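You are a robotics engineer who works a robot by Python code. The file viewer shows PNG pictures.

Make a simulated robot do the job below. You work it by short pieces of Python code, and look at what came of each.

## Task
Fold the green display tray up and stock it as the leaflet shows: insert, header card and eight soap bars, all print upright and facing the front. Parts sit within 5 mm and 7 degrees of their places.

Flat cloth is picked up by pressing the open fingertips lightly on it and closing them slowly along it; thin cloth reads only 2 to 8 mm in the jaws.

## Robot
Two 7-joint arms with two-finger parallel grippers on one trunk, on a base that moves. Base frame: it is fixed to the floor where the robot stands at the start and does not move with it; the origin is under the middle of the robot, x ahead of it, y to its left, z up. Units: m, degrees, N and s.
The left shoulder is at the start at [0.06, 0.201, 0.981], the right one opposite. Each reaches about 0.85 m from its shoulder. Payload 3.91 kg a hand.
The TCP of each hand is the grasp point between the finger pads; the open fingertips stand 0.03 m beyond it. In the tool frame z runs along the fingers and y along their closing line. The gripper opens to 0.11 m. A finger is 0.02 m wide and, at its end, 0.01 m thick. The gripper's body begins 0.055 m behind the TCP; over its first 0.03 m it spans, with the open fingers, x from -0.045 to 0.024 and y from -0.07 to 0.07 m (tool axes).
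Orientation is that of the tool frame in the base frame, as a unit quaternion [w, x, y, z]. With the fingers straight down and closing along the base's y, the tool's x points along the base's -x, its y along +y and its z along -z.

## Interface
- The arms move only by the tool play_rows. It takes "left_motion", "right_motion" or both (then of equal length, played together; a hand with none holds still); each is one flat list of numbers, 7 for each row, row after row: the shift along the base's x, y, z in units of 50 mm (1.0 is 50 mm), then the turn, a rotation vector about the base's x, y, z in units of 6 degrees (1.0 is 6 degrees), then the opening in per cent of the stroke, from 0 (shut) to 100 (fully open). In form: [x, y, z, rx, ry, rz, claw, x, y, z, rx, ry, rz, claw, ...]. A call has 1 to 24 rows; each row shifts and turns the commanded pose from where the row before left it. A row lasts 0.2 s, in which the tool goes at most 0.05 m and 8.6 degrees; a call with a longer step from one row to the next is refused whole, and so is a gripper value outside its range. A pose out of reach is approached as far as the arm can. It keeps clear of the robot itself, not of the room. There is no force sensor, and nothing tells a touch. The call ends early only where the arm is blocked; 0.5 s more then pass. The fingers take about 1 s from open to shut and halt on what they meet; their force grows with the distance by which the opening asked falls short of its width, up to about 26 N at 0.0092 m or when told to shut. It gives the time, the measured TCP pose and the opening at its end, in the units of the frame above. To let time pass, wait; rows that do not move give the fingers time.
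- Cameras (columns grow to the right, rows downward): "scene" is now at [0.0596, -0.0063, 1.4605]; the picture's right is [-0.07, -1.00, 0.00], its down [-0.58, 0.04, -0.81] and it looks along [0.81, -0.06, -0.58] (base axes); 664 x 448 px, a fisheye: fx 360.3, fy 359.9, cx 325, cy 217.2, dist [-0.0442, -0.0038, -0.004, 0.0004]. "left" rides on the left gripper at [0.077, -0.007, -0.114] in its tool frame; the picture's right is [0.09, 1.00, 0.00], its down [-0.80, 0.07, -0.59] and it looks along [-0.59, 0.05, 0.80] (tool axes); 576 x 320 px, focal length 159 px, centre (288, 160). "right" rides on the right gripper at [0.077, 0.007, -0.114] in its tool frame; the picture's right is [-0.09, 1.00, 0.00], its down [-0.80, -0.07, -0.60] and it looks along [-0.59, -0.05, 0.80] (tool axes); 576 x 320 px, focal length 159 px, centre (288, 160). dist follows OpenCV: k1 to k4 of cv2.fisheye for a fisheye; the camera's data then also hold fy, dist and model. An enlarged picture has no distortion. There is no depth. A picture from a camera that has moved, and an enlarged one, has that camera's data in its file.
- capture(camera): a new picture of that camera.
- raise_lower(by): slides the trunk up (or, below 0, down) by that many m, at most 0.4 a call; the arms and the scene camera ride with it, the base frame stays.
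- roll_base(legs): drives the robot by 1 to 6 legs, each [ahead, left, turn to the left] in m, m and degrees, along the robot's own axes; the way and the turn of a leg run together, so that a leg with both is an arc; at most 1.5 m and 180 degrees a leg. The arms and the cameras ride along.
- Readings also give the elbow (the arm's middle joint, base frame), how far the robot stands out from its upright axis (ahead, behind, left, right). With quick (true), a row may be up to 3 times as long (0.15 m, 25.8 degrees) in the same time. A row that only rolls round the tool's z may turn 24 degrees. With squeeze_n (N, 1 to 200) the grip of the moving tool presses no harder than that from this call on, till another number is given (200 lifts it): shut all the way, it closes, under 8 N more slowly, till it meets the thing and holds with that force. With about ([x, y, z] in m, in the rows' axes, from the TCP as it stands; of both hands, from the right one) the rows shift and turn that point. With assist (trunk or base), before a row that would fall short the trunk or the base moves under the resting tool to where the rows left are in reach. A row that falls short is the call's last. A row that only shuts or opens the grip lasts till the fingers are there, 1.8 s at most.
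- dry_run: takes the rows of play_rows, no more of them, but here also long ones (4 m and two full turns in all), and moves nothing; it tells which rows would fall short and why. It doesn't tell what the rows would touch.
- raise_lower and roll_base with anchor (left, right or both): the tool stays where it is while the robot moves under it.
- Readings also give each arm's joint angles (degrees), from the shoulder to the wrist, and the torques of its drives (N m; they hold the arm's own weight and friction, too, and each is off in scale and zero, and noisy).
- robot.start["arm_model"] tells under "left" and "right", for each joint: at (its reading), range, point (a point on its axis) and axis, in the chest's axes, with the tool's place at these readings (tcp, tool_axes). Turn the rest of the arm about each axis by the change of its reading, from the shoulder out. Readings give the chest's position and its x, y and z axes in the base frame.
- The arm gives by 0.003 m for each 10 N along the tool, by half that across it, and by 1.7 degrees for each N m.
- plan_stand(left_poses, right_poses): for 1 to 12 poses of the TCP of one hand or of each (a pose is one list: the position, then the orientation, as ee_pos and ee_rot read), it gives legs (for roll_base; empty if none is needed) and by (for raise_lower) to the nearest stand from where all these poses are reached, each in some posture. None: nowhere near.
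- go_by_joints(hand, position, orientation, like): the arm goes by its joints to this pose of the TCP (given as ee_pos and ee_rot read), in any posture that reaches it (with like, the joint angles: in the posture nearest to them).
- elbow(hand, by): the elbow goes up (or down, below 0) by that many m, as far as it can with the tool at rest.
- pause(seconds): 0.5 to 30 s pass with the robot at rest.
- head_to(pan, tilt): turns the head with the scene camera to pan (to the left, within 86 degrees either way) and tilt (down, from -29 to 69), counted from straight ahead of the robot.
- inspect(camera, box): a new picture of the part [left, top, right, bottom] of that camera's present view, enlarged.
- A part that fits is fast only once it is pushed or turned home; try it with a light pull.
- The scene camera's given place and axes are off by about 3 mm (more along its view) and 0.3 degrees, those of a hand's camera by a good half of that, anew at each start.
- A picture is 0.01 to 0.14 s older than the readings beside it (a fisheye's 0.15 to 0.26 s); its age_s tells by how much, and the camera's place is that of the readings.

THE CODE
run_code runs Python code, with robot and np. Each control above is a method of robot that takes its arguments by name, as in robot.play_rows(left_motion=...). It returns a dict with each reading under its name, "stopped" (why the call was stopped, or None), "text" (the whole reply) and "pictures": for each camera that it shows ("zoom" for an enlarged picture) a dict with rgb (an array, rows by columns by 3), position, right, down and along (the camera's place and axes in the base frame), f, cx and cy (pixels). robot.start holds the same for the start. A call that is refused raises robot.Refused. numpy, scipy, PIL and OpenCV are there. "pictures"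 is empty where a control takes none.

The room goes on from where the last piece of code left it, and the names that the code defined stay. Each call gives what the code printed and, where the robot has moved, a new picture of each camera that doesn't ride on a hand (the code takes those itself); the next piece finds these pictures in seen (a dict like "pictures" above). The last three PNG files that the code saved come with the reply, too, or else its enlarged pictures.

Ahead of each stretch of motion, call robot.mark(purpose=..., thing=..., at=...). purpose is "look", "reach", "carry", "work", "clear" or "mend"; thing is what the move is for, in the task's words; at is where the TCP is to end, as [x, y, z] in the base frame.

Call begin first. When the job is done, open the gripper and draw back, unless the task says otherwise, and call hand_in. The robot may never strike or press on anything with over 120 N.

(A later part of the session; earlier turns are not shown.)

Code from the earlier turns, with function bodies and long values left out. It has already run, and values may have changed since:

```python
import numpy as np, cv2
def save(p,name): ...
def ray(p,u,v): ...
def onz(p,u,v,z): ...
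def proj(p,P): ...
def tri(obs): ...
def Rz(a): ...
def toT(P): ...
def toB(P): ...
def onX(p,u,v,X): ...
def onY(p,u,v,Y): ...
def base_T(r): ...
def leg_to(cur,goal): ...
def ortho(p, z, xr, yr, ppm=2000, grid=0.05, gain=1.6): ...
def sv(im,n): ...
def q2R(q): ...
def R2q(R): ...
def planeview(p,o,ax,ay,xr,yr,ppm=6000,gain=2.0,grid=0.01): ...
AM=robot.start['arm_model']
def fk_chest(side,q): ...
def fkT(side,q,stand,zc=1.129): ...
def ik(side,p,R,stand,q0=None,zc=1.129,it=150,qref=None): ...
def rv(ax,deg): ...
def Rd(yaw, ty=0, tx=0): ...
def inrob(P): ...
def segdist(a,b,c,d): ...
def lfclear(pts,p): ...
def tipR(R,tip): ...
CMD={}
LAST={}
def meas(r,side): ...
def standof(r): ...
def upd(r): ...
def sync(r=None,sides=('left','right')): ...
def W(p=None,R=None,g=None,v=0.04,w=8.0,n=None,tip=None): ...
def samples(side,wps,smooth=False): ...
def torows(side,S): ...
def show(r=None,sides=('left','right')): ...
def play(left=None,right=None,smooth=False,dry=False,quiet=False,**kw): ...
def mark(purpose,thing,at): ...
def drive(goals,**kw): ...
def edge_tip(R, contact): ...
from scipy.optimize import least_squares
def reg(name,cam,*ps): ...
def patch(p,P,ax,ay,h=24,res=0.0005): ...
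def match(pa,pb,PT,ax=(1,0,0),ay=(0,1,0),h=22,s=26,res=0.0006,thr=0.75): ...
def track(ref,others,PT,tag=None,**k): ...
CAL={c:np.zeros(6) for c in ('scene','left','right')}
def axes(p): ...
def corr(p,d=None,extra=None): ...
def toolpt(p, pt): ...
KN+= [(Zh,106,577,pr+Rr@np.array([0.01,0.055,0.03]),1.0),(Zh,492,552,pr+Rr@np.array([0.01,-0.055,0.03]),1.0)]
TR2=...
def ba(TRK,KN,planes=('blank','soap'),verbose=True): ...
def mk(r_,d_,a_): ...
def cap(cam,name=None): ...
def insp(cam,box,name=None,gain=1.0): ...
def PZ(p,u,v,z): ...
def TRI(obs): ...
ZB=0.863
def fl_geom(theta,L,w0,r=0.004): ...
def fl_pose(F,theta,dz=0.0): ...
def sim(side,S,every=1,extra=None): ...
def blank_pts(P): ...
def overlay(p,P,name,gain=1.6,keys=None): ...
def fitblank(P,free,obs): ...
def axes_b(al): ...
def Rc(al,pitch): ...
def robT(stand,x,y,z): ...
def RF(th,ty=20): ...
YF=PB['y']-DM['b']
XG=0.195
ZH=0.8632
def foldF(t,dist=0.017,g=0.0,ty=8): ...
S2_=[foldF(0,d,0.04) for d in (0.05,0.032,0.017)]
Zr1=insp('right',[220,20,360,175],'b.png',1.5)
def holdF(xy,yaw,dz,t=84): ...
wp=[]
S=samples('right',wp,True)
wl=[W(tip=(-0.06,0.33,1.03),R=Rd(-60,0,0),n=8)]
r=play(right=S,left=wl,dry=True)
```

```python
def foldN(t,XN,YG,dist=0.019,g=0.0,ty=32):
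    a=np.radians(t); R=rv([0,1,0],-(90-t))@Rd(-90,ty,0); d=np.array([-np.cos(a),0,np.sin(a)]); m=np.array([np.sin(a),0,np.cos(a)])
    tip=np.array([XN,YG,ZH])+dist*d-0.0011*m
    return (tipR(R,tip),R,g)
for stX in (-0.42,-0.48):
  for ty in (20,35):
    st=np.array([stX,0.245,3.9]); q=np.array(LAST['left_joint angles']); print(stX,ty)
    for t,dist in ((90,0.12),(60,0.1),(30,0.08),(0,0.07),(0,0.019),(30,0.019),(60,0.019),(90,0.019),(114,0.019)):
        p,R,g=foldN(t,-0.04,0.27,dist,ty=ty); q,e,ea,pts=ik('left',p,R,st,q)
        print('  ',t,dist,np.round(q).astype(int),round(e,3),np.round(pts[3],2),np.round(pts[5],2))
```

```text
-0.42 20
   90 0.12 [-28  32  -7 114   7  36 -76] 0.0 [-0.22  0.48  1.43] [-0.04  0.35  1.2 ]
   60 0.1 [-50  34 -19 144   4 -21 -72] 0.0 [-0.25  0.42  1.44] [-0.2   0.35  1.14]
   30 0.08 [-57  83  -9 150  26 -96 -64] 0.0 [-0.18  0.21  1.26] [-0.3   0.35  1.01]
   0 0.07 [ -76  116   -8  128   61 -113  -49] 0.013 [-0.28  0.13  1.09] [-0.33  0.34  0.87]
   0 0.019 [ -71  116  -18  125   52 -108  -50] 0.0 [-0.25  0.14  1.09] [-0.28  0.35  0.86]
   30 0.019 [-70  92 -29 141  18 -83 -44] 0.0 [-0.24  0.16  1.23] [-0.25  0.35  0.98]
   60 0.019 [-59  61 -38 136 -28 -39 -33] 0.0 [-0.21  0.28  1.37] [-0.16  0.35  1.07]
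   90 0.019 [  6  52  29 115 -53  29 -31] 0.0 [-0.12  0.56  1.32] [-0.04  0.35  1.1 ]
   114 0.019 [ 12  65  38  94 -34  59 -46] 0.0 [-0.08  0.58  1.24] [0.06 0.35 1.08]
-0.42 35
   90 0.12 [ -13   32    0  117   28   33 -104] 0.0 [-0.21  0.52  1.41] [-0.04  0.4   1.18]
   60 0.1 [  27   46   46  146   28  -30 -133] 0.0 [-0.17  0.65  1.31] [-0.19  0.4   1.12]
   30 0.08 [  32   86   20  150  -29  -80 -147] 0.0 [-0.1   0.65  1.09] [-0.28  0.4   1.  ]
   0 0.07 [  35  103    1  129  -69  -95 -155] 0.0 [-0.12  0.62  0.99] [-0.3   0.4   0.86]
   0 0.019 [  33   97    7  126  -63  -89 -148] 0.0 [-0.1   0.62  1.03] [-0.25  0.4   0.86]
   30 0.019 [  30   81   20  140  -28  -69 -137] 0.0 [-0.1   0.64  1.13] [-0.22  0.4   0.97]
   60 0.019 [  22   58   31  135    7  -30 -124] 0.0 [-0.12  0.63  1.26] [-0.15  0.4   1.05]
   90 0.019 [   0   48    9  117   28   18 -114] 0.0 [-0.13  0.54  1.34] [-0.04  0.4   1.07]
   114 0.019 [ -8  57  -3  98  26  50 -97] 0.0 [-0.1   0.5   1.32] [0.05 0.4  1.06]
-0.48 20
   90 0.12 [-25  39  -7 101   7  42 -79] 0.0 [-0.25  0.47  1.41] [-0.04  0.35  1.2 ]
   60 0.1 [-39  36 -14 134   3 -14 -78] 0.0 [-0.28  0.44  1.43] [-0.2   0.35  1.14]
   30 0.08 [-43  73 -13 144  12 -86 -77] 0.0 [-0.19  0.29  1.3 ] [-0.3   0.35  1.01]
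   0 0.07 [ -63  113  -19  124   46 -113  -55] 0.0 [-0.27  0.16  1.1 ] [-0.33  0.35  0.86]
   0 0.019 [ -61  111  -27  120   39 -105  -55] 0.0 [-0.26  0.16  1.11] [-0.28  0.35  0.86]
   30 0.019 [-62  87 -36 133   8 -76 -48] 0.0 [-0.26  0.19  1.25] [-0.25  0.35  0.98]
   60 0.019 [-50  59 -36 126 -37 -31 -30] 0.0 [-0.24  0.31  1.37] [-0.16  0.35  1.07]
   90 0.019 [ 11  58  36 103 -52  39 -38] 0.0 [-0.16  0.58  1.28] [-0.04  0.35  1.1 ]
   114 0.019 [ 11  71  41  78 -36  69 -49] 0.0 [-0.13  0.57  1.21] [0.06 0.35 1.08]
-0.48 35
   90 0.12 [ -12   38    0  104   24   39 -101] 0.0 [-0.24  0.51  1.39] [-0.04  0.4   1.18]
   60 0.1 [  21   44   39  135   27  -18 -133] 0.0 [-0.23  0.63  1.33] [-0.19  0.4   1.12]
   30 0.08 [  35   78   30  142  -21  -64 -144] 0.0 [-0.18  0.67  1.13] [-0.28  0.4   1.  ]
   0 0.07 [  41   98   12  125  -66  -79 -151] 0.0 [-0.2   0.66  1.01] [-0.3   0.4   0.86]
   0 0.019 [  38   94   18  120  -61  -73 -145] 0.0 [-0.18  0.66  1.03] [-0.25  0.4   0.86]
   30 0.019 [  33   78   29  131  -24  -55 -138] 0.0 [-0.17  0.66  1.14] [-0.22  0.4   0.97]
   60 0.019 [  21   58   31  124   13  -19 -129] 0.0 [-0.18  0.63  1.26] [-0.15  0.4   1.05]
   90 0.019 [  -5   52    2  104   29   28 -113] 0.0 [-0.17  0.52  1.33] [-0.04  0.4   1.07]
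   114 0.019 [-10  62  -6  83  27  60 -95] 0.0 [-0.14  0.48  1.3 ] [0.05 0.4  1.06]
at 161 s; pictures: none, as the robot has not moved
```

```python
mark('carry','green display tray: onto the front strip of the table',(0.122,0.2,0.91))
r=drive([(-0.425,0.25,3.9)]); show()
pg_,Rg_=CMD['right']['p'],CMD['right']['R']
yg=pg_[1]
p1,R1=holdF((0.1235,yg),90,0.012,88); p2,R2_=holdF((0.1235,yg),90,0.0008,91)
play(right=[W(p=p1,R=R1,v=0.015),W(p=p2,R=R2_,v=0.006)])
Zs1=insp('scene',[235,205,490,345],'a.png',1.4); R30=cap('right','b.png'); L30=cap('left','c.png')
```

```text
stopped None stand (array([-0.4264,  0.2474,  4.0138]), np.float64(1.13))
left tip [-0.0704  0.6022  1.0299] err mm [0. 0. 0.] deg [0. 0. 0.] w 0.0399 q [-16  12 -33 110 -16  55 -71] elb [-0.32  0.55  1.45]
right tip [0.1118 0.2008 0.925 ] err mm [0. 0. 0.] deg [0. 0. 0.] w 0.002 q [-22  56 -21  77   8  59 -81] elb [-0.1   0.1   1.34]
right tip [0.1252 0.1961 0.8822] err mm [ 1.  -0.6  1.2] deg [ 0.1  0.2 -0. ] w 0.002 q [-21  57 -21  84   8  42 -82] elb [-0.09  0.1   1.34]
at 164 s; pictures: scene, a.png, b.png, c.png
```

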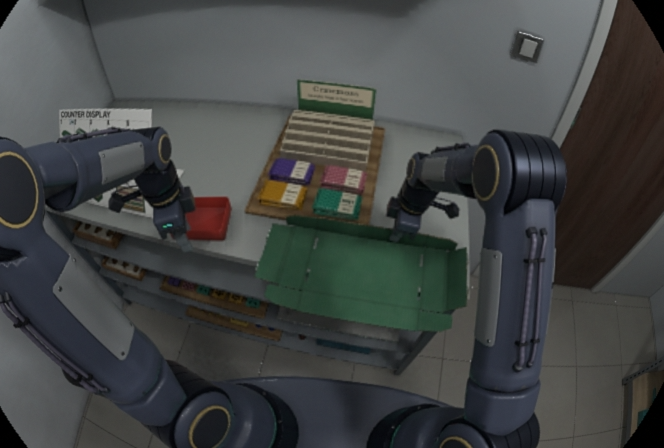

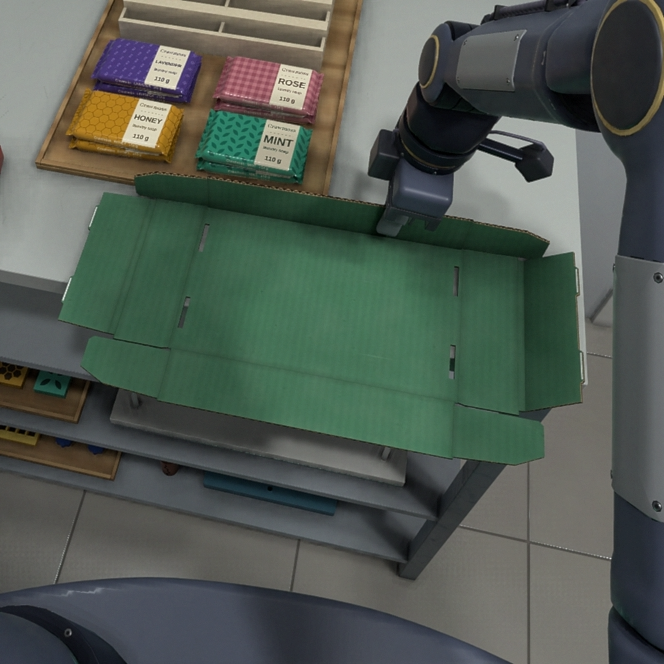

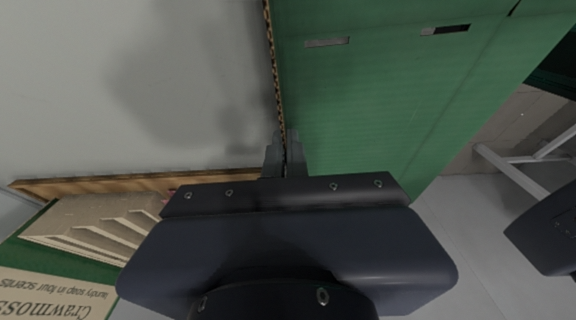

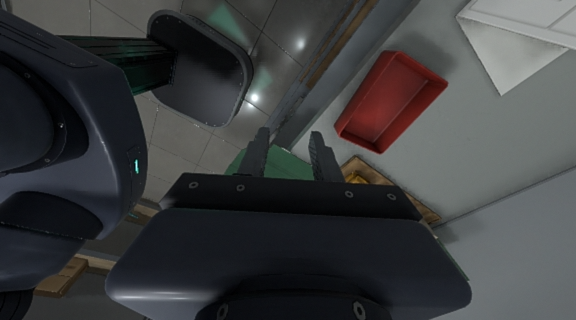

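```python
mark('clear','green display tray: back long wall',(0.05,0.0,0.99))
p=CMD['right']['p']
play(right=[W(g=0.04,n=2),W(p=p+[0,0,0.055],v=0.03),W(tip=(0.05,0.0,0.96),R=Rd(90,22,0),g=0.07)],smooth=True)
Zs1=insp('scene',[250,205,480,340],'a.png',1.4); R30=cap('right','b.png')
```

```text
right tip [0.0497 0.0003 0.9588] err mm [-0.2  0.2 -1.2] deg [ 0.1  0.1 -0.1] w 0.0703 q [   8   31  -16   98   14   52 -116] elb [-0.17 -0.06  1.4 ]
at 168 s; pictures: scene, a.png, b.png
```

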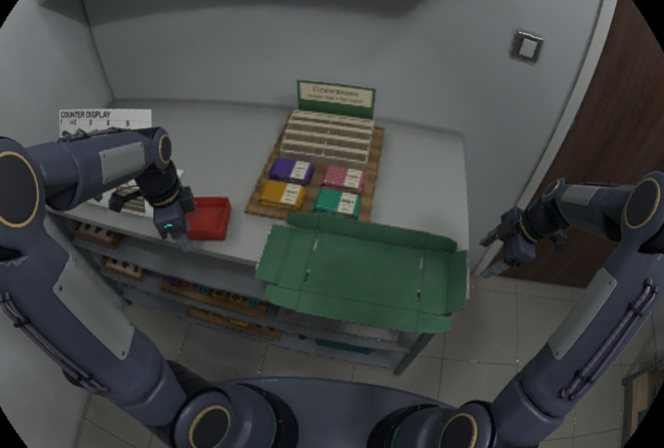

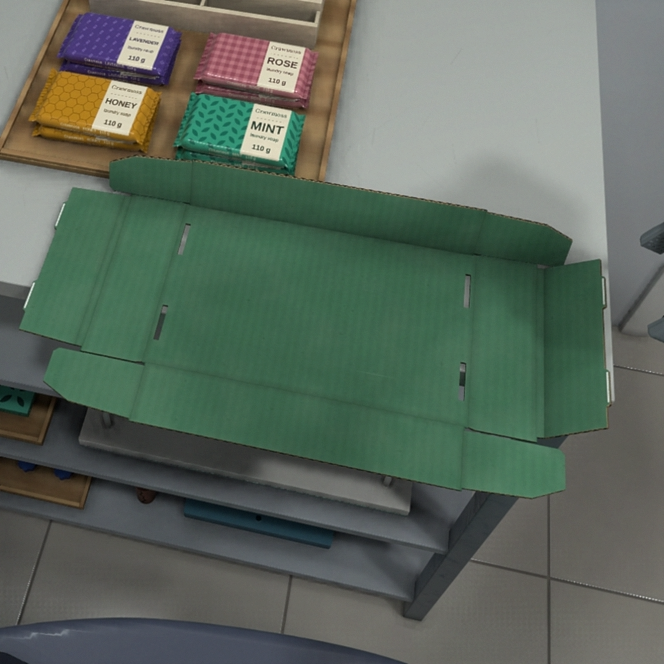

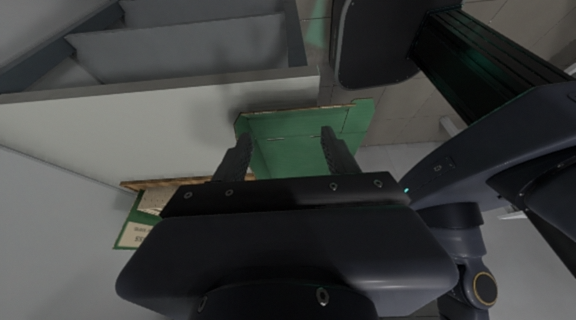

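```python
Zr1=insp('right',[222,90,382,180],'a.png',1.5)
Za1=insp('scene',[385,222,475,335],'b.png',1.4); Za2=insp('scene',[250,205,345,315],'c.png',1.4)
```

```text
at 168 s; pictures: a.png, b.png, c.png
```

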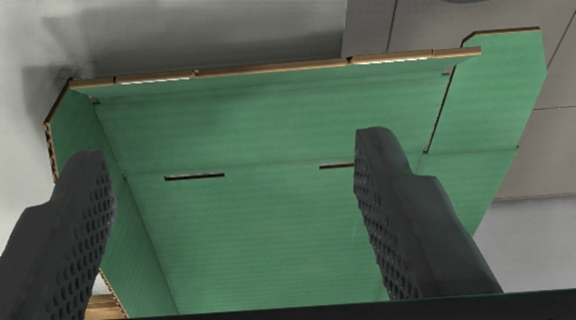

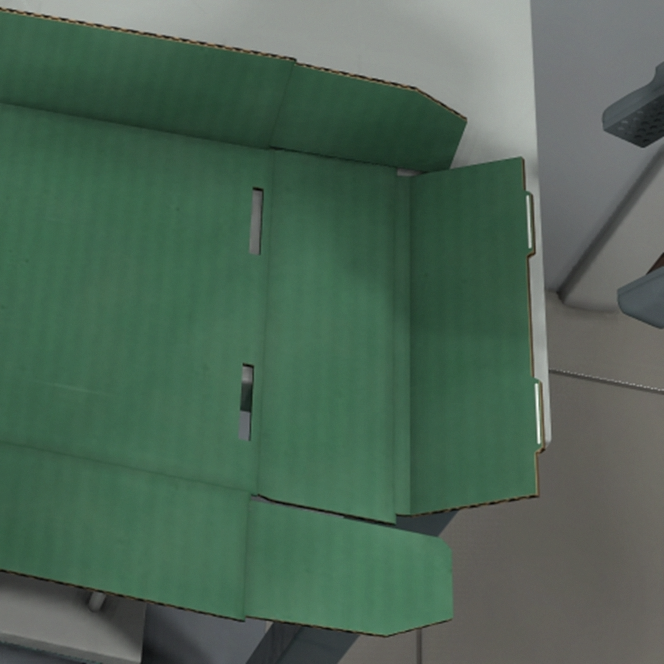

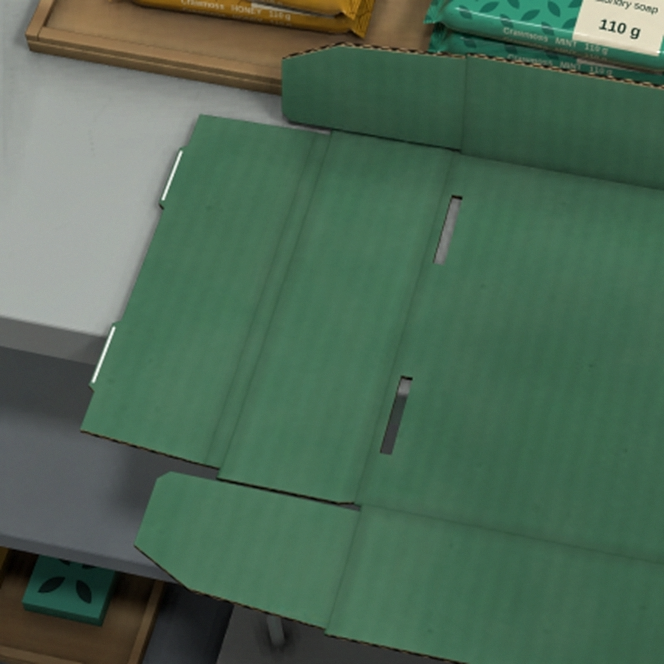

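```python
obsS=[(Za1,'slotfR',2,252,187),(Za1,'slotfR',1,249,254),(Za1,'slotnR',1,243,364),(Za1,'slotnR',2,239,440),(Za2,'slotfL',2,462,197),(Za2,'slotfL',1,444,265),(Za2,'slotnL',1,412,377),(Za2,'slotnL',2,391,454)]
PB=fitblank(dict(x=0.04,y=0.245,al=0,z=ZB,wf=90,sR=22,iR=22),['x','y','al'],obsS)
PB=fitblank(PB,['wf','wn','iR'],[(Za2,'wf',1,465,57),(Za1,'wf',2,296,62),(Za2,'wn',1,325,634),(Za1,'wn',2,244,618),(Za1,'iR',1,536,495),(Za1,'iR',2,521,158)])
PR=fitblank(PB,['x','y'],[(Zr1,'slotfR',1,225,176),(Zr1,'slotfR',2,166,181),(Zr1,'wn',2,518,147)])
PR=fitblank(PR,['wf'],[(Zr1,'efR',3,50,124)])
for y,uv in ((-0.03515,(104,152)),(0.03515,(355,130))): print(proj(corr(Zr1),toolpt(Zr1,(0.01,y,0.03))),uv)
overlay(Zr1,PB,'a.png');
```

```text
{'x': 0.0346, 'y': 0.2487, 'al': 0.6216} res mm [0.8 0.1 0.1 0.7 0.6 0.2 0.  0.5]
{'wf': 76.4811, 'wn': 1.9021, 'iR': 18.7041} res mm [0.8 0.8 0.8 0.7 0.2 0.2]
{'x': 0.0382, 'y': 0.2443} res mm [1.  1.  2.7]
{'wf': 53.4986} res mm [24.8]
[106.6781 146.4139] (104, 152)
[361.2637 125.6678] (355, 130)
at 168 s; pictures: a.png
```

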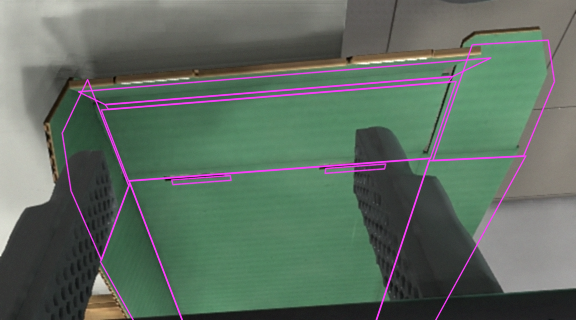

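```python
def tips_overlay(p,side,gain=1.5):
    im=np.ascontiguousarray(np.clip(p['rgb']*float(gain),0,255).astype(np.uint8)); P,R=meas(LAST,side); P=(P+CMD[side]['p'])/2; w=LAST[side+'_grip_width']; out={}
    for sy in(-1,1):
        for sx in(-1,1):
            Q=toB(P+R@np.array([sx*0.01,sy*w/2,0.03])); uv=proj(corr(p),Q); out[(sx,sy)]=(Q,np.round(uv,1)); cv2.circle(im,tuple(np.round(uv).astype(int)),2,(255,0,255),1)
    return im,out
Zc1=insp('scene',[470,225,525,285]); im1,o1=tips_overlay(Zc1,'right')
Zc2=insp('scene',[150,210,205,265]); im2,o2=tips_overlay(Zc2,'left')
sv(np.hstack([im1,im2]),'a.png'); print({k:v[1] for k,v in o1.items()},{k:v[1] for k,v in o2.items()})
Zc3=insp('right',[228,118,348,150],'b.png',1.6)
```

```text
{(-1, -1): array([144.7, 231.4]), (1, -1): array([199.8, 255.8]), (-1, 1): array([162.6, 437.4]), (1, 1): array([220.9, 462.2])} {(-1, -1): array([460.7, 386.8]), (1, -1): array([382.9, 407.2]), (-1, 1): array([447.8, 270.7]), (1, 1): array([372.5, 289.7])}
at 168 s; pictures: a.png, b.png
```

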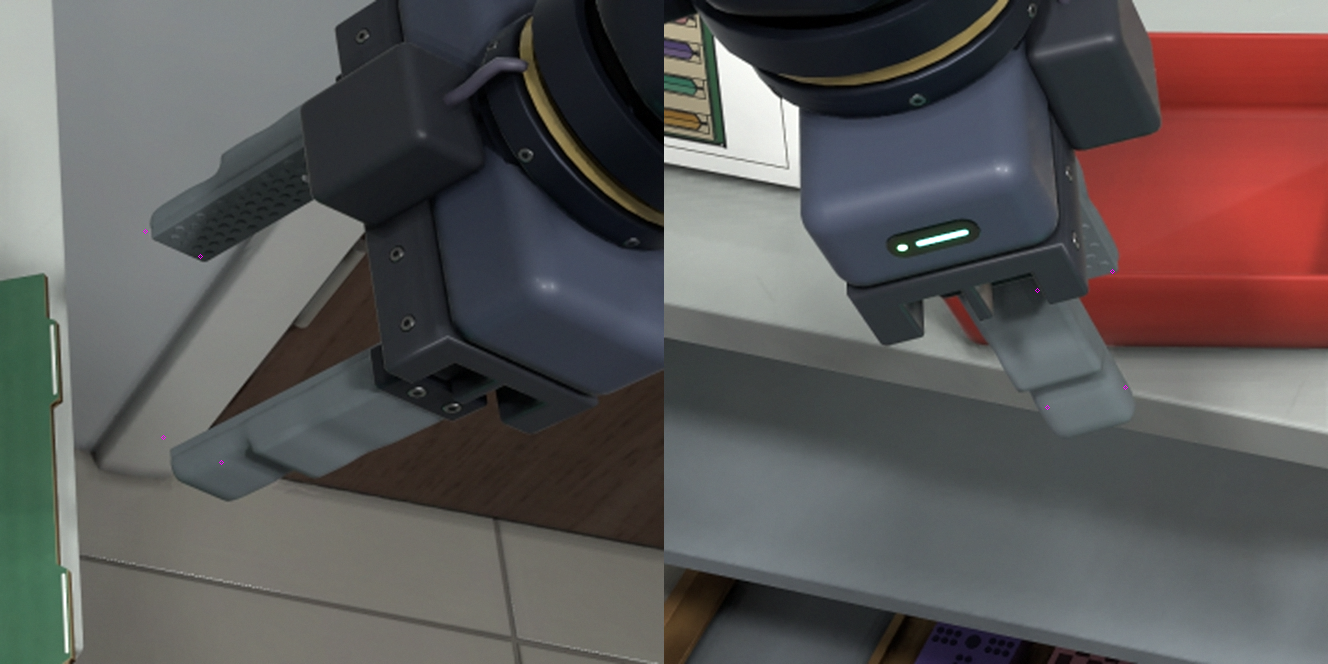

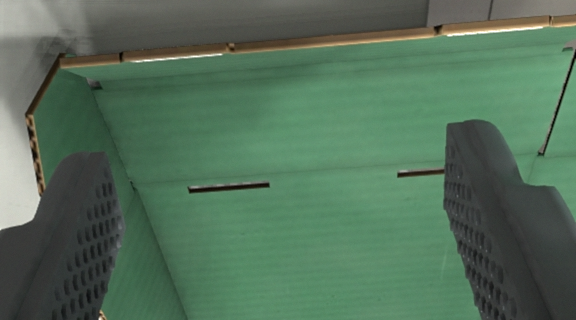

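```python
KN+=[(Zc1,153,238,o1[(-1,-1)][0],0.45),(Zc1,207,261,o1[(1,-1)][0],0.45),(Zc2,454,272,o2[(-1,1)][0],0.55),
     (Zc3,105,153,toolpt(Zc3,(0.01,-0.03515,0.03)),0.15),(Zc3,447,124,toolpt(Zc3,(0.01,0.03515,0.03)),0.15)]
TR2+=[('blank',[(Za1,252,187),(Zc3,189,193)]),('blank',[(Za1,249,254),(Zc3,270,187)]),('blank',[(Za1,243,364),(Zc3,398,177)]),('blank',[(Za1,244,618),(Zr1,518,147)])]
TR2+=[('table',[(Za1,551,441),(R30,319,67)])]
Zc4=insp('left',[330,120,450,230]); save(Zc4,'a.png')
def ba(TRK,KN,planes={'blank':0.863,'soap':None,'table':0.8605},verbose=True):
    cams=['scene','left','right']; shots=sorted({o[0]['shot'] for t,obs in TRK for o in obs}|{k[0]['shot'] for k in KN})
    X0=np.array([tri(obs)[0] for t,obs in TRK]); nS=len(shots)
    sig={'scene':np.array([.003,.003,.005]+[np.radians(.3)]*3),'left':np.array([.0017]*3+[np.radians(.17)]*3)}; sig['right']=sig['left']
    ss=np.array([.0006]*3+[np.radians(.08)]*3); nf={'scene':360.,'left':159.,'right':159.}
    def unpack(x): return {c:x[6*i:6*i+6]*sig[c] for i,c in enumerate(cams)},{s:x[18+6*i:24+6*i]*ss for i,s in enumerate(shots)},X0+x[18+6*nS:].reshape(-1,3)*0.005
    def res(x):
        C,Sx,X=unpack(x); r=list(x[:18+6*nS]); cache={}
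        def cp(p,own=False):
            k=(id(p),own)
            if k not in cache: cache[k]=corr(p,C[p['cam']],None if own else Sx[p['shot']])
            return cache[k]
        for (t,obs),P in zip(TRK,X):
            for p,u,v in obs: r+=list((proj(cp(p),P)-[u,v])/(max(0.25*p['f']/nf[p['cam']],0.8)))
        for p,u,v,P,sg in KN:
            own=p['cam']!='scene' and np.linalg.norm(P-p['position'])<0.2
            r+=list((proj(cp(p,own),P)-[u,v])/(sg*p['f']/nf[p['cam']]))
        for pl_,z0 in planes.items():
            z=np.array([P[2] for (t,o),P in zip(TRK,X) if t==pl_])
            if len(z): r+=list((z-(z0 or z.mean()))/0.0005)
        return np.array(r)
    s=least_squares(res,np.zeros(18+6*nS+X0.size),loss='soft_l1',f_scale=1.5,max_nfev=20)
    C,Sx,X=unpack(s.x)
    print('cost',s.cost,len(s.fun))
    for c in cams: print(c,np.round(C[c][:3]*1000,1),np.round(np.degrees(C[c][3:]),2))
    print('soap z',np.round([toT(P)[2] for (t,o),P in zip(TRK,X) if t=='soap'],4))
    return C,Sx,X
C,Sx,X=ba(TR2,KN); CAL.update(C)
PB=fitblank(PB,['x','y','al'],obsS)
PR=fitblank(PB,['x','y'],[(Zc3,'slotfR',1,270,187),(Zc3,'slotfR',2,189,193),(Zr1,'wn',2,518,147)])
PB=fitblank(PB,['wf','wn','iR'],[(Za2,'wf',1,465,57),(Za1,'wf',2,296,62),(Za2,'wn',1,325,634),(Za1,'wn',2,244,618),(Za1,'iR',1,536,495),(Za1,'iR',2,521,158)])
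print('ear chamfer start',TRI([(Za1,417,91),(Zc3,34,116)]),'ear tip top',TRI([(Za1,465,120),(Zc3,65,57)]),blank_pts(PB)['efR'])
```

```text
cost 84.35442847019837 362
scene [0.4 1.  3. ] [-0.15  0.09  0.08]
left [-0.5 -1.2 -0. ] [-0.02 -0.1   0.04]
right [ 1.9 -2.   0. ] [-0.21  0.05  0.13]
soap z [0.8988 0.8988 0.8988 0.8988]
{'x': 0.0362, 'y': 0.2492, 'al': 0.5504} res mm [0.8 0.1 0.1 0.8 0.6 0.2 0.1 0.6]
{'x': 0.0372, 'y': 0.2437} res mm [1.2 0.5 2.4]
{'wf': 76.2446, 'wn': 1.3698, 'iR': 18.3145} res mm [0.9 0.9 0.9 0.8 0.3 0.3]
ear chamfer start (array([0.1417, 0.0551, 0.8801]), array([0.0079, 0.0079])) ear tip top (array([0.1261, 0.0336, 0.8804]), array([0.0112, 0.0112])) [[0.1186 0.1181 0.8649]
 [0.1178 0.0411 0.8649]
 [0.1254 0.041  0.896 ]
 [0.1285 0.065  0.9077]
 [0.1301 0.1179 0.9121]]
at 168 s; pictures: a.png
```

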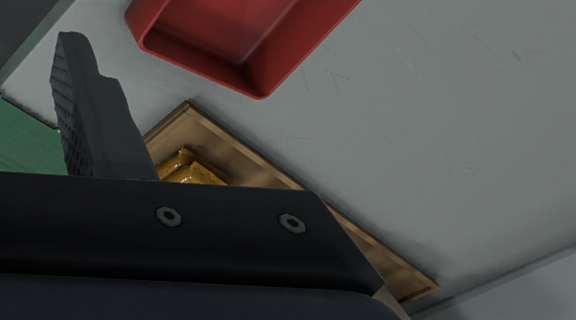

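```python
TR2[-5:-1]=[('free',o) for t,o in TR2[-5:-1]]
TR2+=[('board',[(Za2,26,43),(Zc4,188,101)]),('table',[(Zs1_,508,547),(Zr1_,157,68)])] if 'Zs1_' in dir() else [('board',[(Za2,26,43),(Zc4,188,101)])]
C,Sx,X=ba(TR2,KN); CAL.update(C)
for t,o in TR2[-6:]: print(t,TRI(o))
print('ear tip top',TRI([(Za1,465,120),(Zc3,34,116)]),'inner far corner',TRI([(Za1,521,158),(Zr1,72,90)]),'inner near corner',TRI([(Za1,536,495),(Zr1,481,54)]))
print('outer panel far corner',TRI([(Za1,397,168),(Zc3,92,90)]))
```

```text
cost 83.90747233316723 368
scene [0.4 0.8 3. ] [-0.17  0.09  0.06]
left [-0.5 -1.2 -0.1] [-0.03 -0.09  0.04]
right [ 2. -2.  0.] [-0.2   0.01  0.14]
soap z [0.8988 0.8988 0.8988 0.8988]
free (array([0.0971, 0.1222, 0.86  ]), array([0.001, 0.001]))
free (array([0.0625, 0.1221, 0.8603]), array([0.0007, 0.0007]))
free (array([0.0088, 0.1224, 0.8604]), array([0.0007, 0.0007]))
free (array([-0.0988,  0.1174,  0.8604]), array([0.0006, 0.0006]))
table (array([ 0.0038, -0.008 ,  0.8489]), array([0.0033, 0.0033]))
board (array([0.1406, 0.5823, 0.8599]), array([0.0005, 0.0005]))
ear tip top (array([0.1286, 0.0382, 0.8925]), array([0.0017, 0.0017])) inner far corner (array([0.1107, 0.0166, 0.8973]), array([0.0011, 0.0011])) inner near corner (array([-0.0424,  0.0177,  0.8966]), array([0.0003, 0.0003]))
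outer panel far corner (array([0.1194, 0.0588, 0.8613]), array([0.0013, 0.0013]))
at 168 s; pictures: none, as the robot has not moved
```

```python
XN=-0.0462; YG=0.255
fN=lambda t,d=0.02,g=0.0: foldN(t,XN,YG,d,g,35)
pre=fN(0,0.068,0.04)
wp=[W(p=fN(45,0.11)[0]+[0,0.14,0],R=fN(45)[1],g=0.04),W(p=pre[0]+[0,0.035,0.008],R=fN(5)[1]),W(p=pre[0]+[0,0.02,0],R=pre[1],v=0.02)]
Sa=samples('left',wp,True); Sb=[(fN(0,d)[0]+[0,(d-0.02)*0.42,0],fN(0)[1],0.04) for d in (0.05,0.033,0.02)]
Sc=[fN(t) for t in np.r_[5,12,np.arange(20,125,8),129,132]]
sim('left',Sa+Sb+Sc,3)
play(left=Sa+Sb,dry=True); play(left=Sa+Sb+Sc,dry=True);
```

```text
0 [-15   9 -32 117 -14  46 -76] 0.0 elb [-0.34  0.56  1.45] wr [-0.1   0.59  1.25] lf 0.331
3 [  -9    4  -27  136    9   21 -112] 0.0 elb [-0.37  0.56  1.45] wr [-0.17  0.56  1.2 ] lf 0.383
6 [  86   30   67  150   39   -7 -170] 0.0 elb [-0.39  0.71  1.35] wr [-0.23  0.54  1.13] lf 0.437
9 [  84   67   46  150  -11  -29 -170] 0.036 elb [-0.37  0.79  1.15] wr [-0.26  0.52  1.03] lf 0.471
12 [  81   97   20  141  -63  -45 -170] 0.0 elb [-0.35  0.75  0.98] wr [-0.3   0.45  0.93] lf 0.436
15 [  81  111   19  128  -81  -44 -168] 0.0 elb [-0.35  0.71  0.91] wr [-0.29  0.4   0.86] lf 0.435
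18 [  67  109   24  128  -64  -52 -170] 0.0 elb [-0.27  0.7   0.92] wr [-0.26  0.39  0.88] lf 0.368
21 [  52   98   35  139  -24  -60 -170] 0.0 elb [-0.19  0.7   0.99] wr [-0.23  0.39  0.96] lf 0.318
24 [  42   83   50  138   20  -50 -165] 0.0 elb [-0.15  0.69  1.09] wr [-0.18  0.39  1.03] lf 0.329
27 [  23   58   40  126   67  -18 -170] 0.0 elb [-0.13  0.64  1.26] wr [-0.1   0.39  1.07] lf 0.414
30 [  43  105   86  109   90  -82 -170] 0.0 elb [-0.15  0.65  0.97] wr [-0.01  0.39  1.07] lf 0.305
33 [  36  116  101   90   95 -104 -170] 0.02 elb [-0.14  0.59  0.93] wr [0.07 0.4  1.06] lf 0.328
35 [  34  116  103   83   98 -108 -170] 0.032 elb [-0.14  0.58  0.93] wr [0.1  0.41 1.05] lf 0.33
18 rows: left hand would fall short: row 10, 11, 13, 14, 15 (row 10: joint 4 at its end (1 is at the shoulder); short by 0.025 m and 7.0 degrees; the last pose is in reach with the trunk moved by -0.15 m; with assist the robot looks for a place from which the rows are in reach)
36 rows: left hand would fall short: row 5, 6, 7, 8, 9, 10, 11, 12 (row 5: joint 4 at its end (1 is at the shoulder); short by 0.043 m and 12.0 degrees; another posture of the arm reaches the last pose; with assist the robot looks for a place from which the rows are in reach)
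at 168 s; pictures: scene
```

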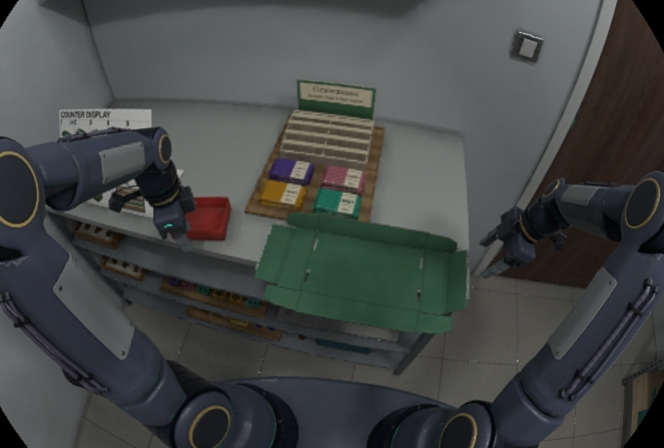

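```python
RG={s:np.array(AM[s]['range']) for s in ('left','right')}
def score(side,S,stand=None,q0=None,zc=None):
    st,z=standof(LAST); stand=st if stand is None else np.array(stand,float); zc=zc or z
    q=np.array(LAST[side+'_joint angles'] if q0 is None else q0,float); Q=[q]; E=[]; EL=[]
    for p,R,g in S:
        q,e,ea,pts=ik(side,p,R,stand,q,zc,it=40); Q.append(q); E.append(e); EL.append(pts[3])
    Q=np.array(Q); mg=np.minimum(Q[1:]-RG[side][:,0],RG[side][:,1]-Q[1:])
    return dict(err=round(max(E),3),margin=np.round(mg.min(0)).astype(int),step=int(np.abs(np.diff(Q,axis=0)).max()),qend=np.round(Q[-1]).astype(int),elbmin=np.round(np.min(EL,0),2),elbmax=np.round(np.max(EL,0),2))
def foldN(t,XN,YG,dist=0.019,g=0.0,ty=32,flip=False):
    a=np.radians(t); R=rv([0,1,0],-(90-t))@(Rd(90,-ty,0) if flip else Rd(-90,ty,0)); d=np.array([-np.cos(a),0,np.sin(a)]); m=np.array([np.sin(a),0,np.cos(a)])
    tip=np.array([XN,YG,ZH])+dist*d-0.0011*m
    return (tipR(R,tip),R,g)
def planN(dx,ty,flip,YG=0.255):
    fN=lambda t,d=0.02,g=0.0: foldN(t,XN,YG,d,g,ty,flip); k=np.tan(np.radians(ty))*0.6
    pre=fN(0,0.066,0.04); c0=dict(CMD['left']); CMD['left']=dict(c0,p=c0['p']+[dx,0,0])
    mid=Rd(10,0,0) if flip else None
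    wp=([W(tip=(-0.07+dx,0.45,1.0),R=Rd(20,0,0),g=0.04)] if flip else [])+[W(p=fN(50,0.075)[0]+[0,0.05,0],R=fN(50)[1],g=0.04),W(p=pre[0]+[0,0.046*k+0.01,0.004],R=fN(4)[1])]
    Sa=samples('left',wp,True); CMD['left']=c0
    Sb=[(fN(0,d)[0]+[0,(d-0.02)*k,0],fN(0)[1],0.04) for d in (0.055,0.04,0.028,0.02)]
    Sc=[fN(t) for t in np.r_[5,12,np.arange(20,125,8),129,132]]
    return Sa,Sb,Sc
st,_=standof(LAST)
for dx in (0,-0.09):
  for flip in (False,True):
    for ty in (10,25,40):
        Sa,Sb,Sc=planN(dx,ty,flip); print(dx,flip,ty,len(Sa),score('left',Sa+Sb+Sc,st+[dx,0,0]))
```

```text
0 False 10 14 {'err': np.float64(0.008), 'margin': array([  2,   2,  83,   2,  78,  34, 104]), 'step': 25, 'qend': array([-12,  72,  10,  71,  -4,  81, -62]), 'elbmin': array([-0.55,  0.11,  1.07]), 'elbmax': array([-0.06,  0.55,  1.46])}
0 False 25 14 {'err': np.float64(0.039), 'margin': array([94,  2, 44,  2, 67,  2,  2]), 'step': 41, 'qend': array([  27,  116,  103,   78,   97, -113, -170]), 'elbmin': array([-0.34,  0.35,  0.94]), 'elbmax': array([-0.05,  0.66,  1.45])}
0 False 40 15 {'err': np.float64(0.0), 'margin': array([43,  6, 90,  4, 77, 41,  2]), 'step': 43, 'qend': array([-16,  68, -18,  84,  42,  74, -97]), 'elbmin': array([-0.38,  0.43,  0.9 ]), 'elbmax': array([-0.08,  0.76,  1.45])}
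0 True 10 26 {'err': np.float64(0.0), 'margin': array([ 62,   7, 107,   2, 102,   2,  52]), 'step': 18, 'qend': array([-31,  74, -24,  71,  26,  85,  98]), 'elbmin': array([-0.32,  0.15,  1.12]), 'elbmax': array([-0.09,  0.55,  1.46])}
0 True 25 26 {'err': np.float64(0.02), 'margin': array([ 85,   8,  93,   2,  21,   2, 111]), 'step': 27, 'qend': array([ 19,  83,  53,  78, 143, -80, -40]), 'elbmin': array([-0.32,  0.48,  0.98]), 'elbmax': array([-0.07,  0.65,  1.45])}
0 True 40 26 {'err': np.float64(0.0), 'margin': array([ 85,  19, 105,   4,   2,   7,  32]), 'step': 43, 'qend': array([ 23,  76,  42,  84, 162, -65, -54]), 'elbmin': array([-0.32,  0.48,  1.05]), 'elbmax': array([-0.05,  0.62,  1.45])}
-0.09 False 10 14 {'err': np.float64(0.0), 'margin': array([ 43,   2, 100,  14, 101,  14, 103]), 'step': 14, 'qend': array([-11,  86,  14,  37, -10, 101, -63]), 'elbmin': array([-0.43,  0.12,  1.09]), 'elbmax': array([-0.14,  0.55,  1.45])}
-0.09 False 25 14 {'err': np.float64(0.002), 'margin': array([105,  22, 116,  13, 133,   2,  47]), 'step': 17, 'qend': array([-16,  81, -16,  48,  28,  93, -78]), 'elbmin': array([-0.41,  0.4 ,  1.1 ]), 'elbmax': array([-0.13,  0.55,  1.45])}
-0.09 False 40 15 {'err': np.float64(0.0), 'margin': array([49,  2, 99, 18, 89, 28,  2]), 'step': 23, 'qend': array([-12,  78, -16,  57,  39,  87, -86]), 'elbmin': array([-0.43,  0.44,  0.89]), 'elbmax': array([-0.14,  0.74,  1.45])}
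-0.09 True 10 26 {'err': np.float64(0.001), 'margin': array([ 83,  16, 107,  14, 128,   2,  69]), 'step': 16, 'qend': array([-24,  88, -29,  37,  29, 103, 103]), 'elbmin': array([-0.41,  0.22,  1.14]), 'elbmax': array([-0.15,  0.55,  1.45])}
-0.09 True 25 26 {'err': np.float64(0.0), 'margin': array([ 85,  17, 101,  13,  13,  22, 111]), 'step': 34, 'qend': array([  7,  87,  46,  48, 151, -93, -52]), 'elbmin': array([-0.41,  0.48,  1.01]), 'elbmax': array([-0.14,  0.67,  1.45])}
-0.09 True 40 26 {'err': np.float64(0.044), 'margin': array([36,  2, 86, 18, 88, 28, 78]), 'step': 37, 'qend': array([-12,  78, -18,  57,  41,  87,  94]), 'elbmin': array([-0.5 ,  0.43,  0.89]), 'elbmax': array([-0.14,  0.75,  1.45])}
at 168 s; pictures: none, as the robot has not moved
```

```python
for ty in (28,31):
    Sa,Sb,Sc=planN(-0.10,ty,False); print(ty,score('left',Sa+Sb+Sc,st+[-0.10,0,0]))
TY=30
mark('reach','green display tray: front long wall',foldN(0,XN,YG,0.02,0,TY)[0])
r=drive([(st[0]-0.10,st[1],st[2])])
Sa,Sb,Sc=planN(0,TY,False); print(score('left',Sa+Sb+Sc))
r1=play(left=Sa+Sb,dry=True); r2=play(left=Sa+Sb+Sc,dry=True)
if 'every row' in r1['text'] and 'every row' in r2['text']:
    play(left=Sa+Sb)
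    cap('left','a.png'); insp('scene',[230,170,480,320],'b.png',1.4)
```

```text
28 {'err': np.float64(0.0), 'margin': array([112,  25, 117,  15, 128,   8,  45]), 'step': 15, 'qend': array([-11,  81,  -6,  46,  21,  92, -75]), 'elbmin': array([-0.42,  0.43,  1.1 ]), 'elbmax': array([-0.14,  0.57,  1.45])}
31 {'err': np.float64(0.0), 'margin': array([106,  25, 117,  16, 114,  23,  34]), 'step': 15, 'qend': array([-11,  81, -10,  48,  27,  91, -77]), 'elbmin': array([-0.42,  0.43,  1.07]), 'elbmax': array([-0.15,  0.62,  1.45])}
stopped None stand (array([-0.5274,  0.2461,  3.9598]), np.float64(1.1292))
{'err': np.float64(0.0), 'margin': array([112,  25, 117,  16, 119,  18,  38]), 'step': 14, 'qend': array([-11,  81,  -8,  46,  24,  92, -76]), 'elbmin': array([-0.42,  0.43,  1.08]), 'elbmax': array([-0.15,  0.61,  1.45])}
18 rows: every row is in reach
36 rows: every row is in reach
left tip [-0.0668  0.257   0.8619] err mm [-0.5  2.1 -0.1] deg [ 0.1  0.3 -0.2] w 0.0399 q [  12   90    8  115  -42  -92 -130] elb [-0.16  0.54  1.1 ]
at 174 s; pictures: scene, a.png, b.png
```

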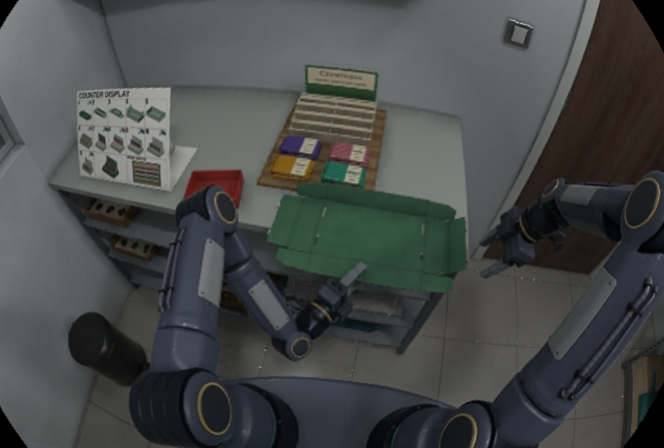

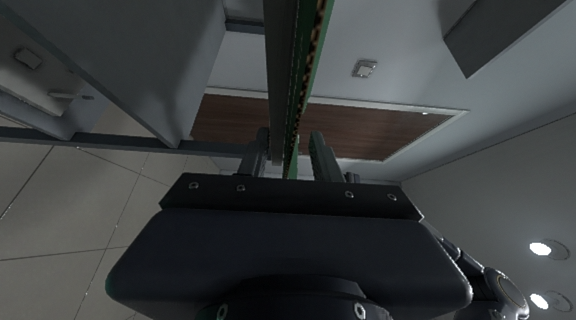

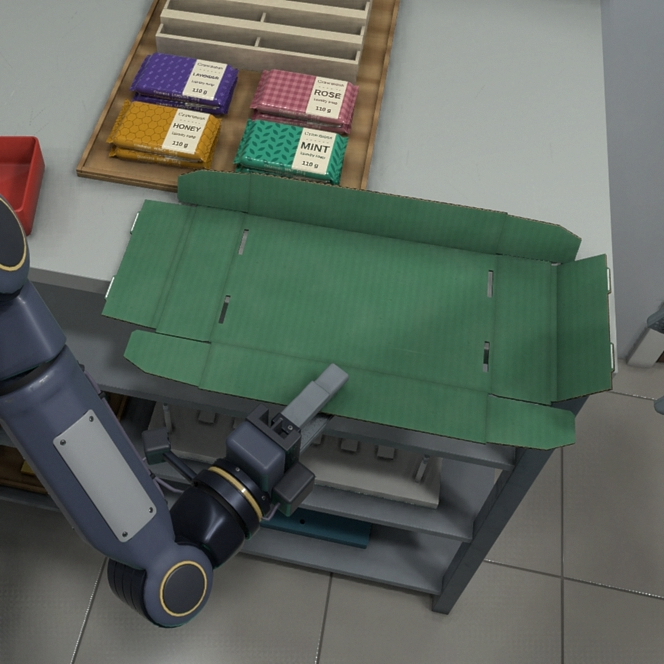

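```python
fN=lambda t,d=0.02,g=0.0: foldN(t,XN,YG,d,g,TY)
mark('work','green display tray: fold the front long wall up',fN(90)[0])
play(left=[W(g=0.0,n=1)],quiet=True); print(LAST['left_grip_width'])
play(left=Sc)
a=cap('left')['rgb']
play(left=[fN(t) for t in (126,118,110,102,95,91)]+[fN(90,g=0.04)]*3)
L31=cap('left'); sv(np.hstack([a,L31['rgb']]),'a.png'); Zs1=insp('scene',[255,170,480,305],'b.png',1.4)
```

```text
0.0021
left tip [-0.0328  0.2549  0.8793] err mm [ 0.8 -0.3  0.7] deg [ 0.2 -0.5 -0.3] w 0.0021 q [ -9  80  -4  47  20  90 -75] elb [-0.15  0.44  1.2 ]
left tip [-0.0457  0.2543  0.8825] err mm [ 1.6 -0.7 -0.7] deg [-0.  -0.2 -0.2] w 0.0402 q [-12  55   0  94  20  32 -99] elb [-0.21  0.48  1.33]
at 181 s; pictures: scene, a.png, b.png
```

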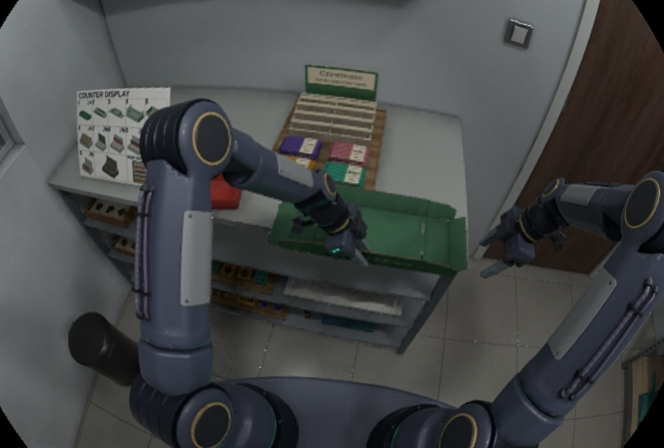

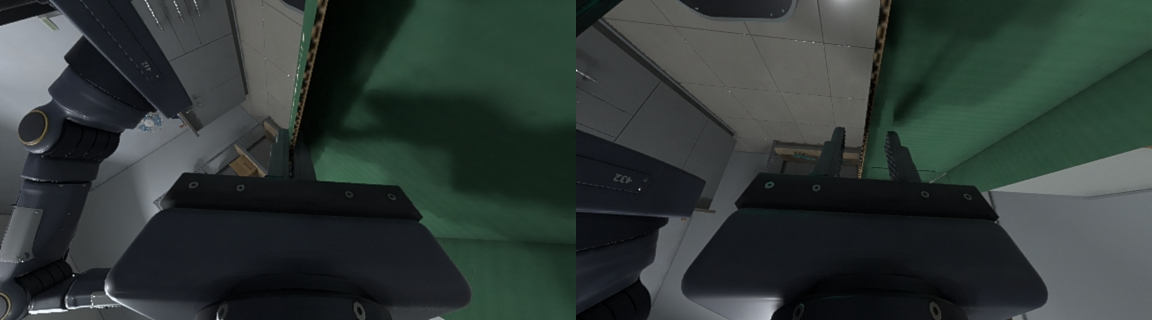

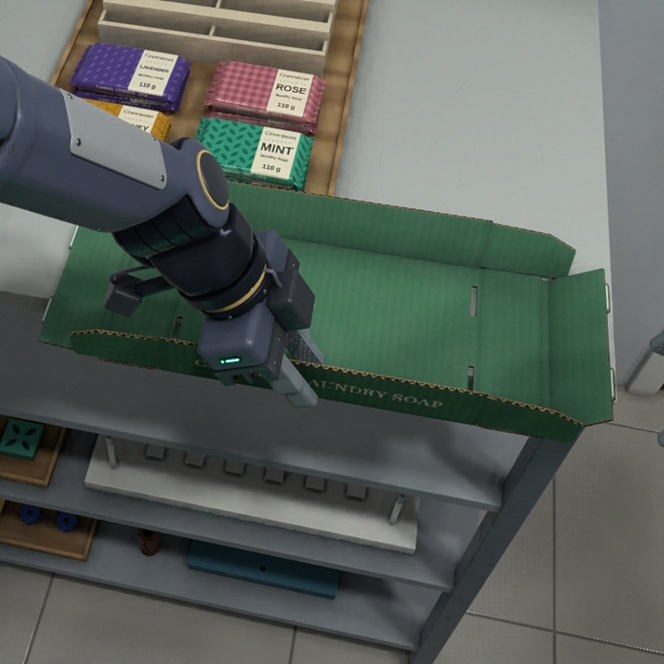

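```python
PB=fitblank(dict(PB,wn=90),['x','y','al'],[(Zs1,'slotfR',2,470,286),(Zs1,'slotfR',1,470,317),(Zs1,'slotnR',1,468,366),(Zs1,'slotnL',1,183,317)])
XF=0.1208
def foldB(t,YG,dist=0.02,g=0.0,ty=10):
    a=np.radians(t); R=rv([0,1,0],(90-t))@Rd(-90-0.5,ty,0); d=np.array([np.cos(a),0,np.sin(a)]); m=np.array([-np.sin(a),0,np.cos(a)])
    tip=np.array([XF,YG,ZH])+dist*d-0.0011*m
    return (tipR(R,tip),R,g)
def planB(ty,YG=0.255):
    fB=lambda t,d=0.02,g=0.0: foldB(t,YG,d,g,ty)
    p=CMD['left']['p']
    Sa=samples('left',[W(p=p+[0,0.012,0.052],v=0.03),W(p=fB(92,0.075)[0],R=fB(92)[1],g=0.045),W(p=fB(90)[0]+[0.002,0,0],R=fB(90)[1],v=0.025)],True)
    Sc=[fB(t) for t in (97,105,113,121,127,131)]; Sd=[fB(t) for t in (126,118,110,102,95,91)]
    return Sa,Sc,Sd
for ty in (-10,5,20):
    Sa,Sc,Sd=planB(ty); print(ty,score('left',Sa+Sc+Sd),score('left',Sa+Sc)['qend'])
```

```text
{'x': 0.0356, 'y': 0.249, 'al': -0.1773} res mm [0.7 0.4 0.3 0.4]
-10 {'err': np.float64(0.007), 'margin': array([ 73,  19,  99,   2, 144,  24,  74]), 'step': 30, 'qend': array([-27,  93, -23,  15,  -4,  83, -68]), 'elbmin': array([-0.28,  0.21,  1.13]), 'elbmax': array([-0.17,  0.49,  1.36])} [-56  84 -48  78  -6  13 -39]
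5 {'err': np.float64(0.0), 'margin': array([ 86,  33, 114,  26, 144,  42,  74]), 'step': 17, 'qend': array([-23,  83, -17,  32,   3,  70, -75]), 'elbmin': array([-0.24,  0.3 ,  1.2 ]), 'elbmax': array([-0.16,  0.49,  1.35])} [-43  72 -33  86   3  -3 -67]
20 {'err': np.float64(0.0), 'margin': array([109,  38, 134,  34, 144,  49,  69]), 'step': 14, 'qend': array([-17,  79, -13,  39,  15,  63, -87]), 'elbmin': array([-0.23,  0.4 ,  1.22]), 'elbmax': array([-0.16,  0.49,  1.35])} [ -14   64   -1   88    8   -9 -103]
at 181 s; pictures: none, as the robot has not moved
```

```python
Sa,Sc,Sd=planB(20); fB=lambda t,d=0.02,g=0.0: foldB(t,0.255,d,g,20)
r=play(left=Sa+Sc+Sd,dry=True)
mark('reach','green display tray: back long wall',fB(90)[0])
play(left=Sa)
a=cap('left')['rgb']
mark('work','green display tray: fold the back long wall further',fB(90)[0])
play(left=[fB(90)]*2,quiet=True); print(LAST['left_grip_width'])
if 0.001<LAST['left_grip_width']<0.004:
    play(left=Sc+[fB(131)]+Sd+[fB(90,g=0.04)]*3)
L31=cap('left'); sv(np.hstack([a,L31['rgb']]),'a.png'); Zs1=insp('scene',[255,170,480,305],'b.png',1.4)
```

```text
22 rows: every row is in reach
left tip [0.1227 0.2555 0.8826] err mm [-1.2  0.5 -0.6] deg [ 0.1  0.  -0. ] w 0.0453 q [-16  80 -10  37  11  65 -85] elb [-0.16  0.41  1.22]
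0.0023
left tip [0.1219 0.2539 0.8828] err mm [ 0.1 -1.2 -0.4] deg [ 0.2  0.1 -0.1] w 0.0405 q [-17  79 -12  38  13  65 -86] elb [-0.16  0.4   1.22]
at 188 s; pictures: scene, a.png, b.png
```

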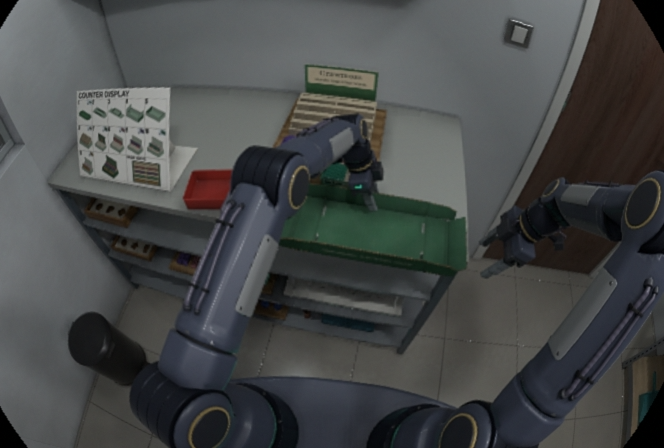

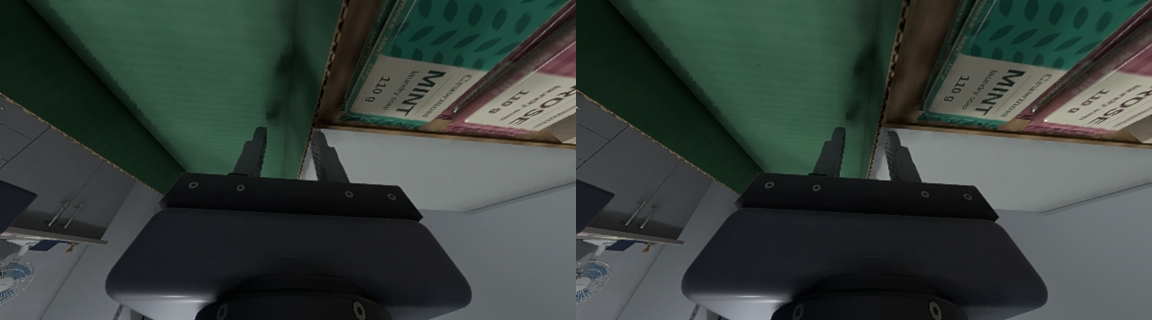

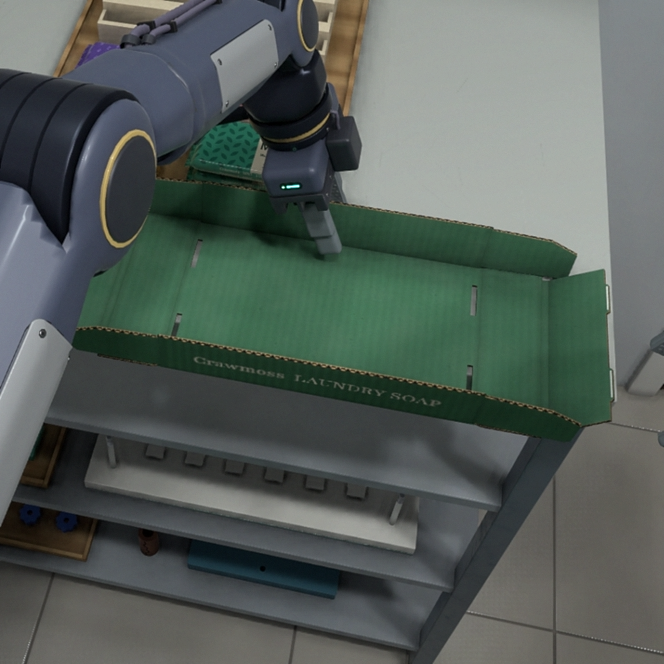

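```python
mark('clear','green display tray: back long wall',(0.04,0.24,0.99))
p=CMD['left']['p']
play(left=[W(p=p+[0,0.015,0.055],v=0.03),W(tip=(-0.10,0.25,0.96),R=Rd(-90+4,17,0),g=0.0)],smooth=True,quiet=True)
mark('reach','green display tray: right end flap, to hold it flat',(0.055,0.02,0.94))
r=drive([(-0.405,0.248,0)])
RH=Rd(90,28,0)
play(right=[W(tip=(0.057,0.022,0.925),R=RH,g=0.075,v=0.025)])
Zs1=insp('scene',[255,200,490,345],'a.png',1.4); Zr1=insp('right',[200,70,400,180],'b.png',1.5); L32=cap('left','c.png')
```

```text
stopped None stand (array([-0.404 ,  0.2485,  0.103 ]), np.float64(1.1284))
right tip [0.0584 0.0211 0.9253] err mm [ 1.3 -0.8  0.3] deg [-0.1 -0.2 -0. ] w 0.0752 q [  10   36  -10   99   18   49 -121] elb [-0.15 -0.08  1.37]
at 192 s; pictures: scene, a.png, b.png, c.png
```

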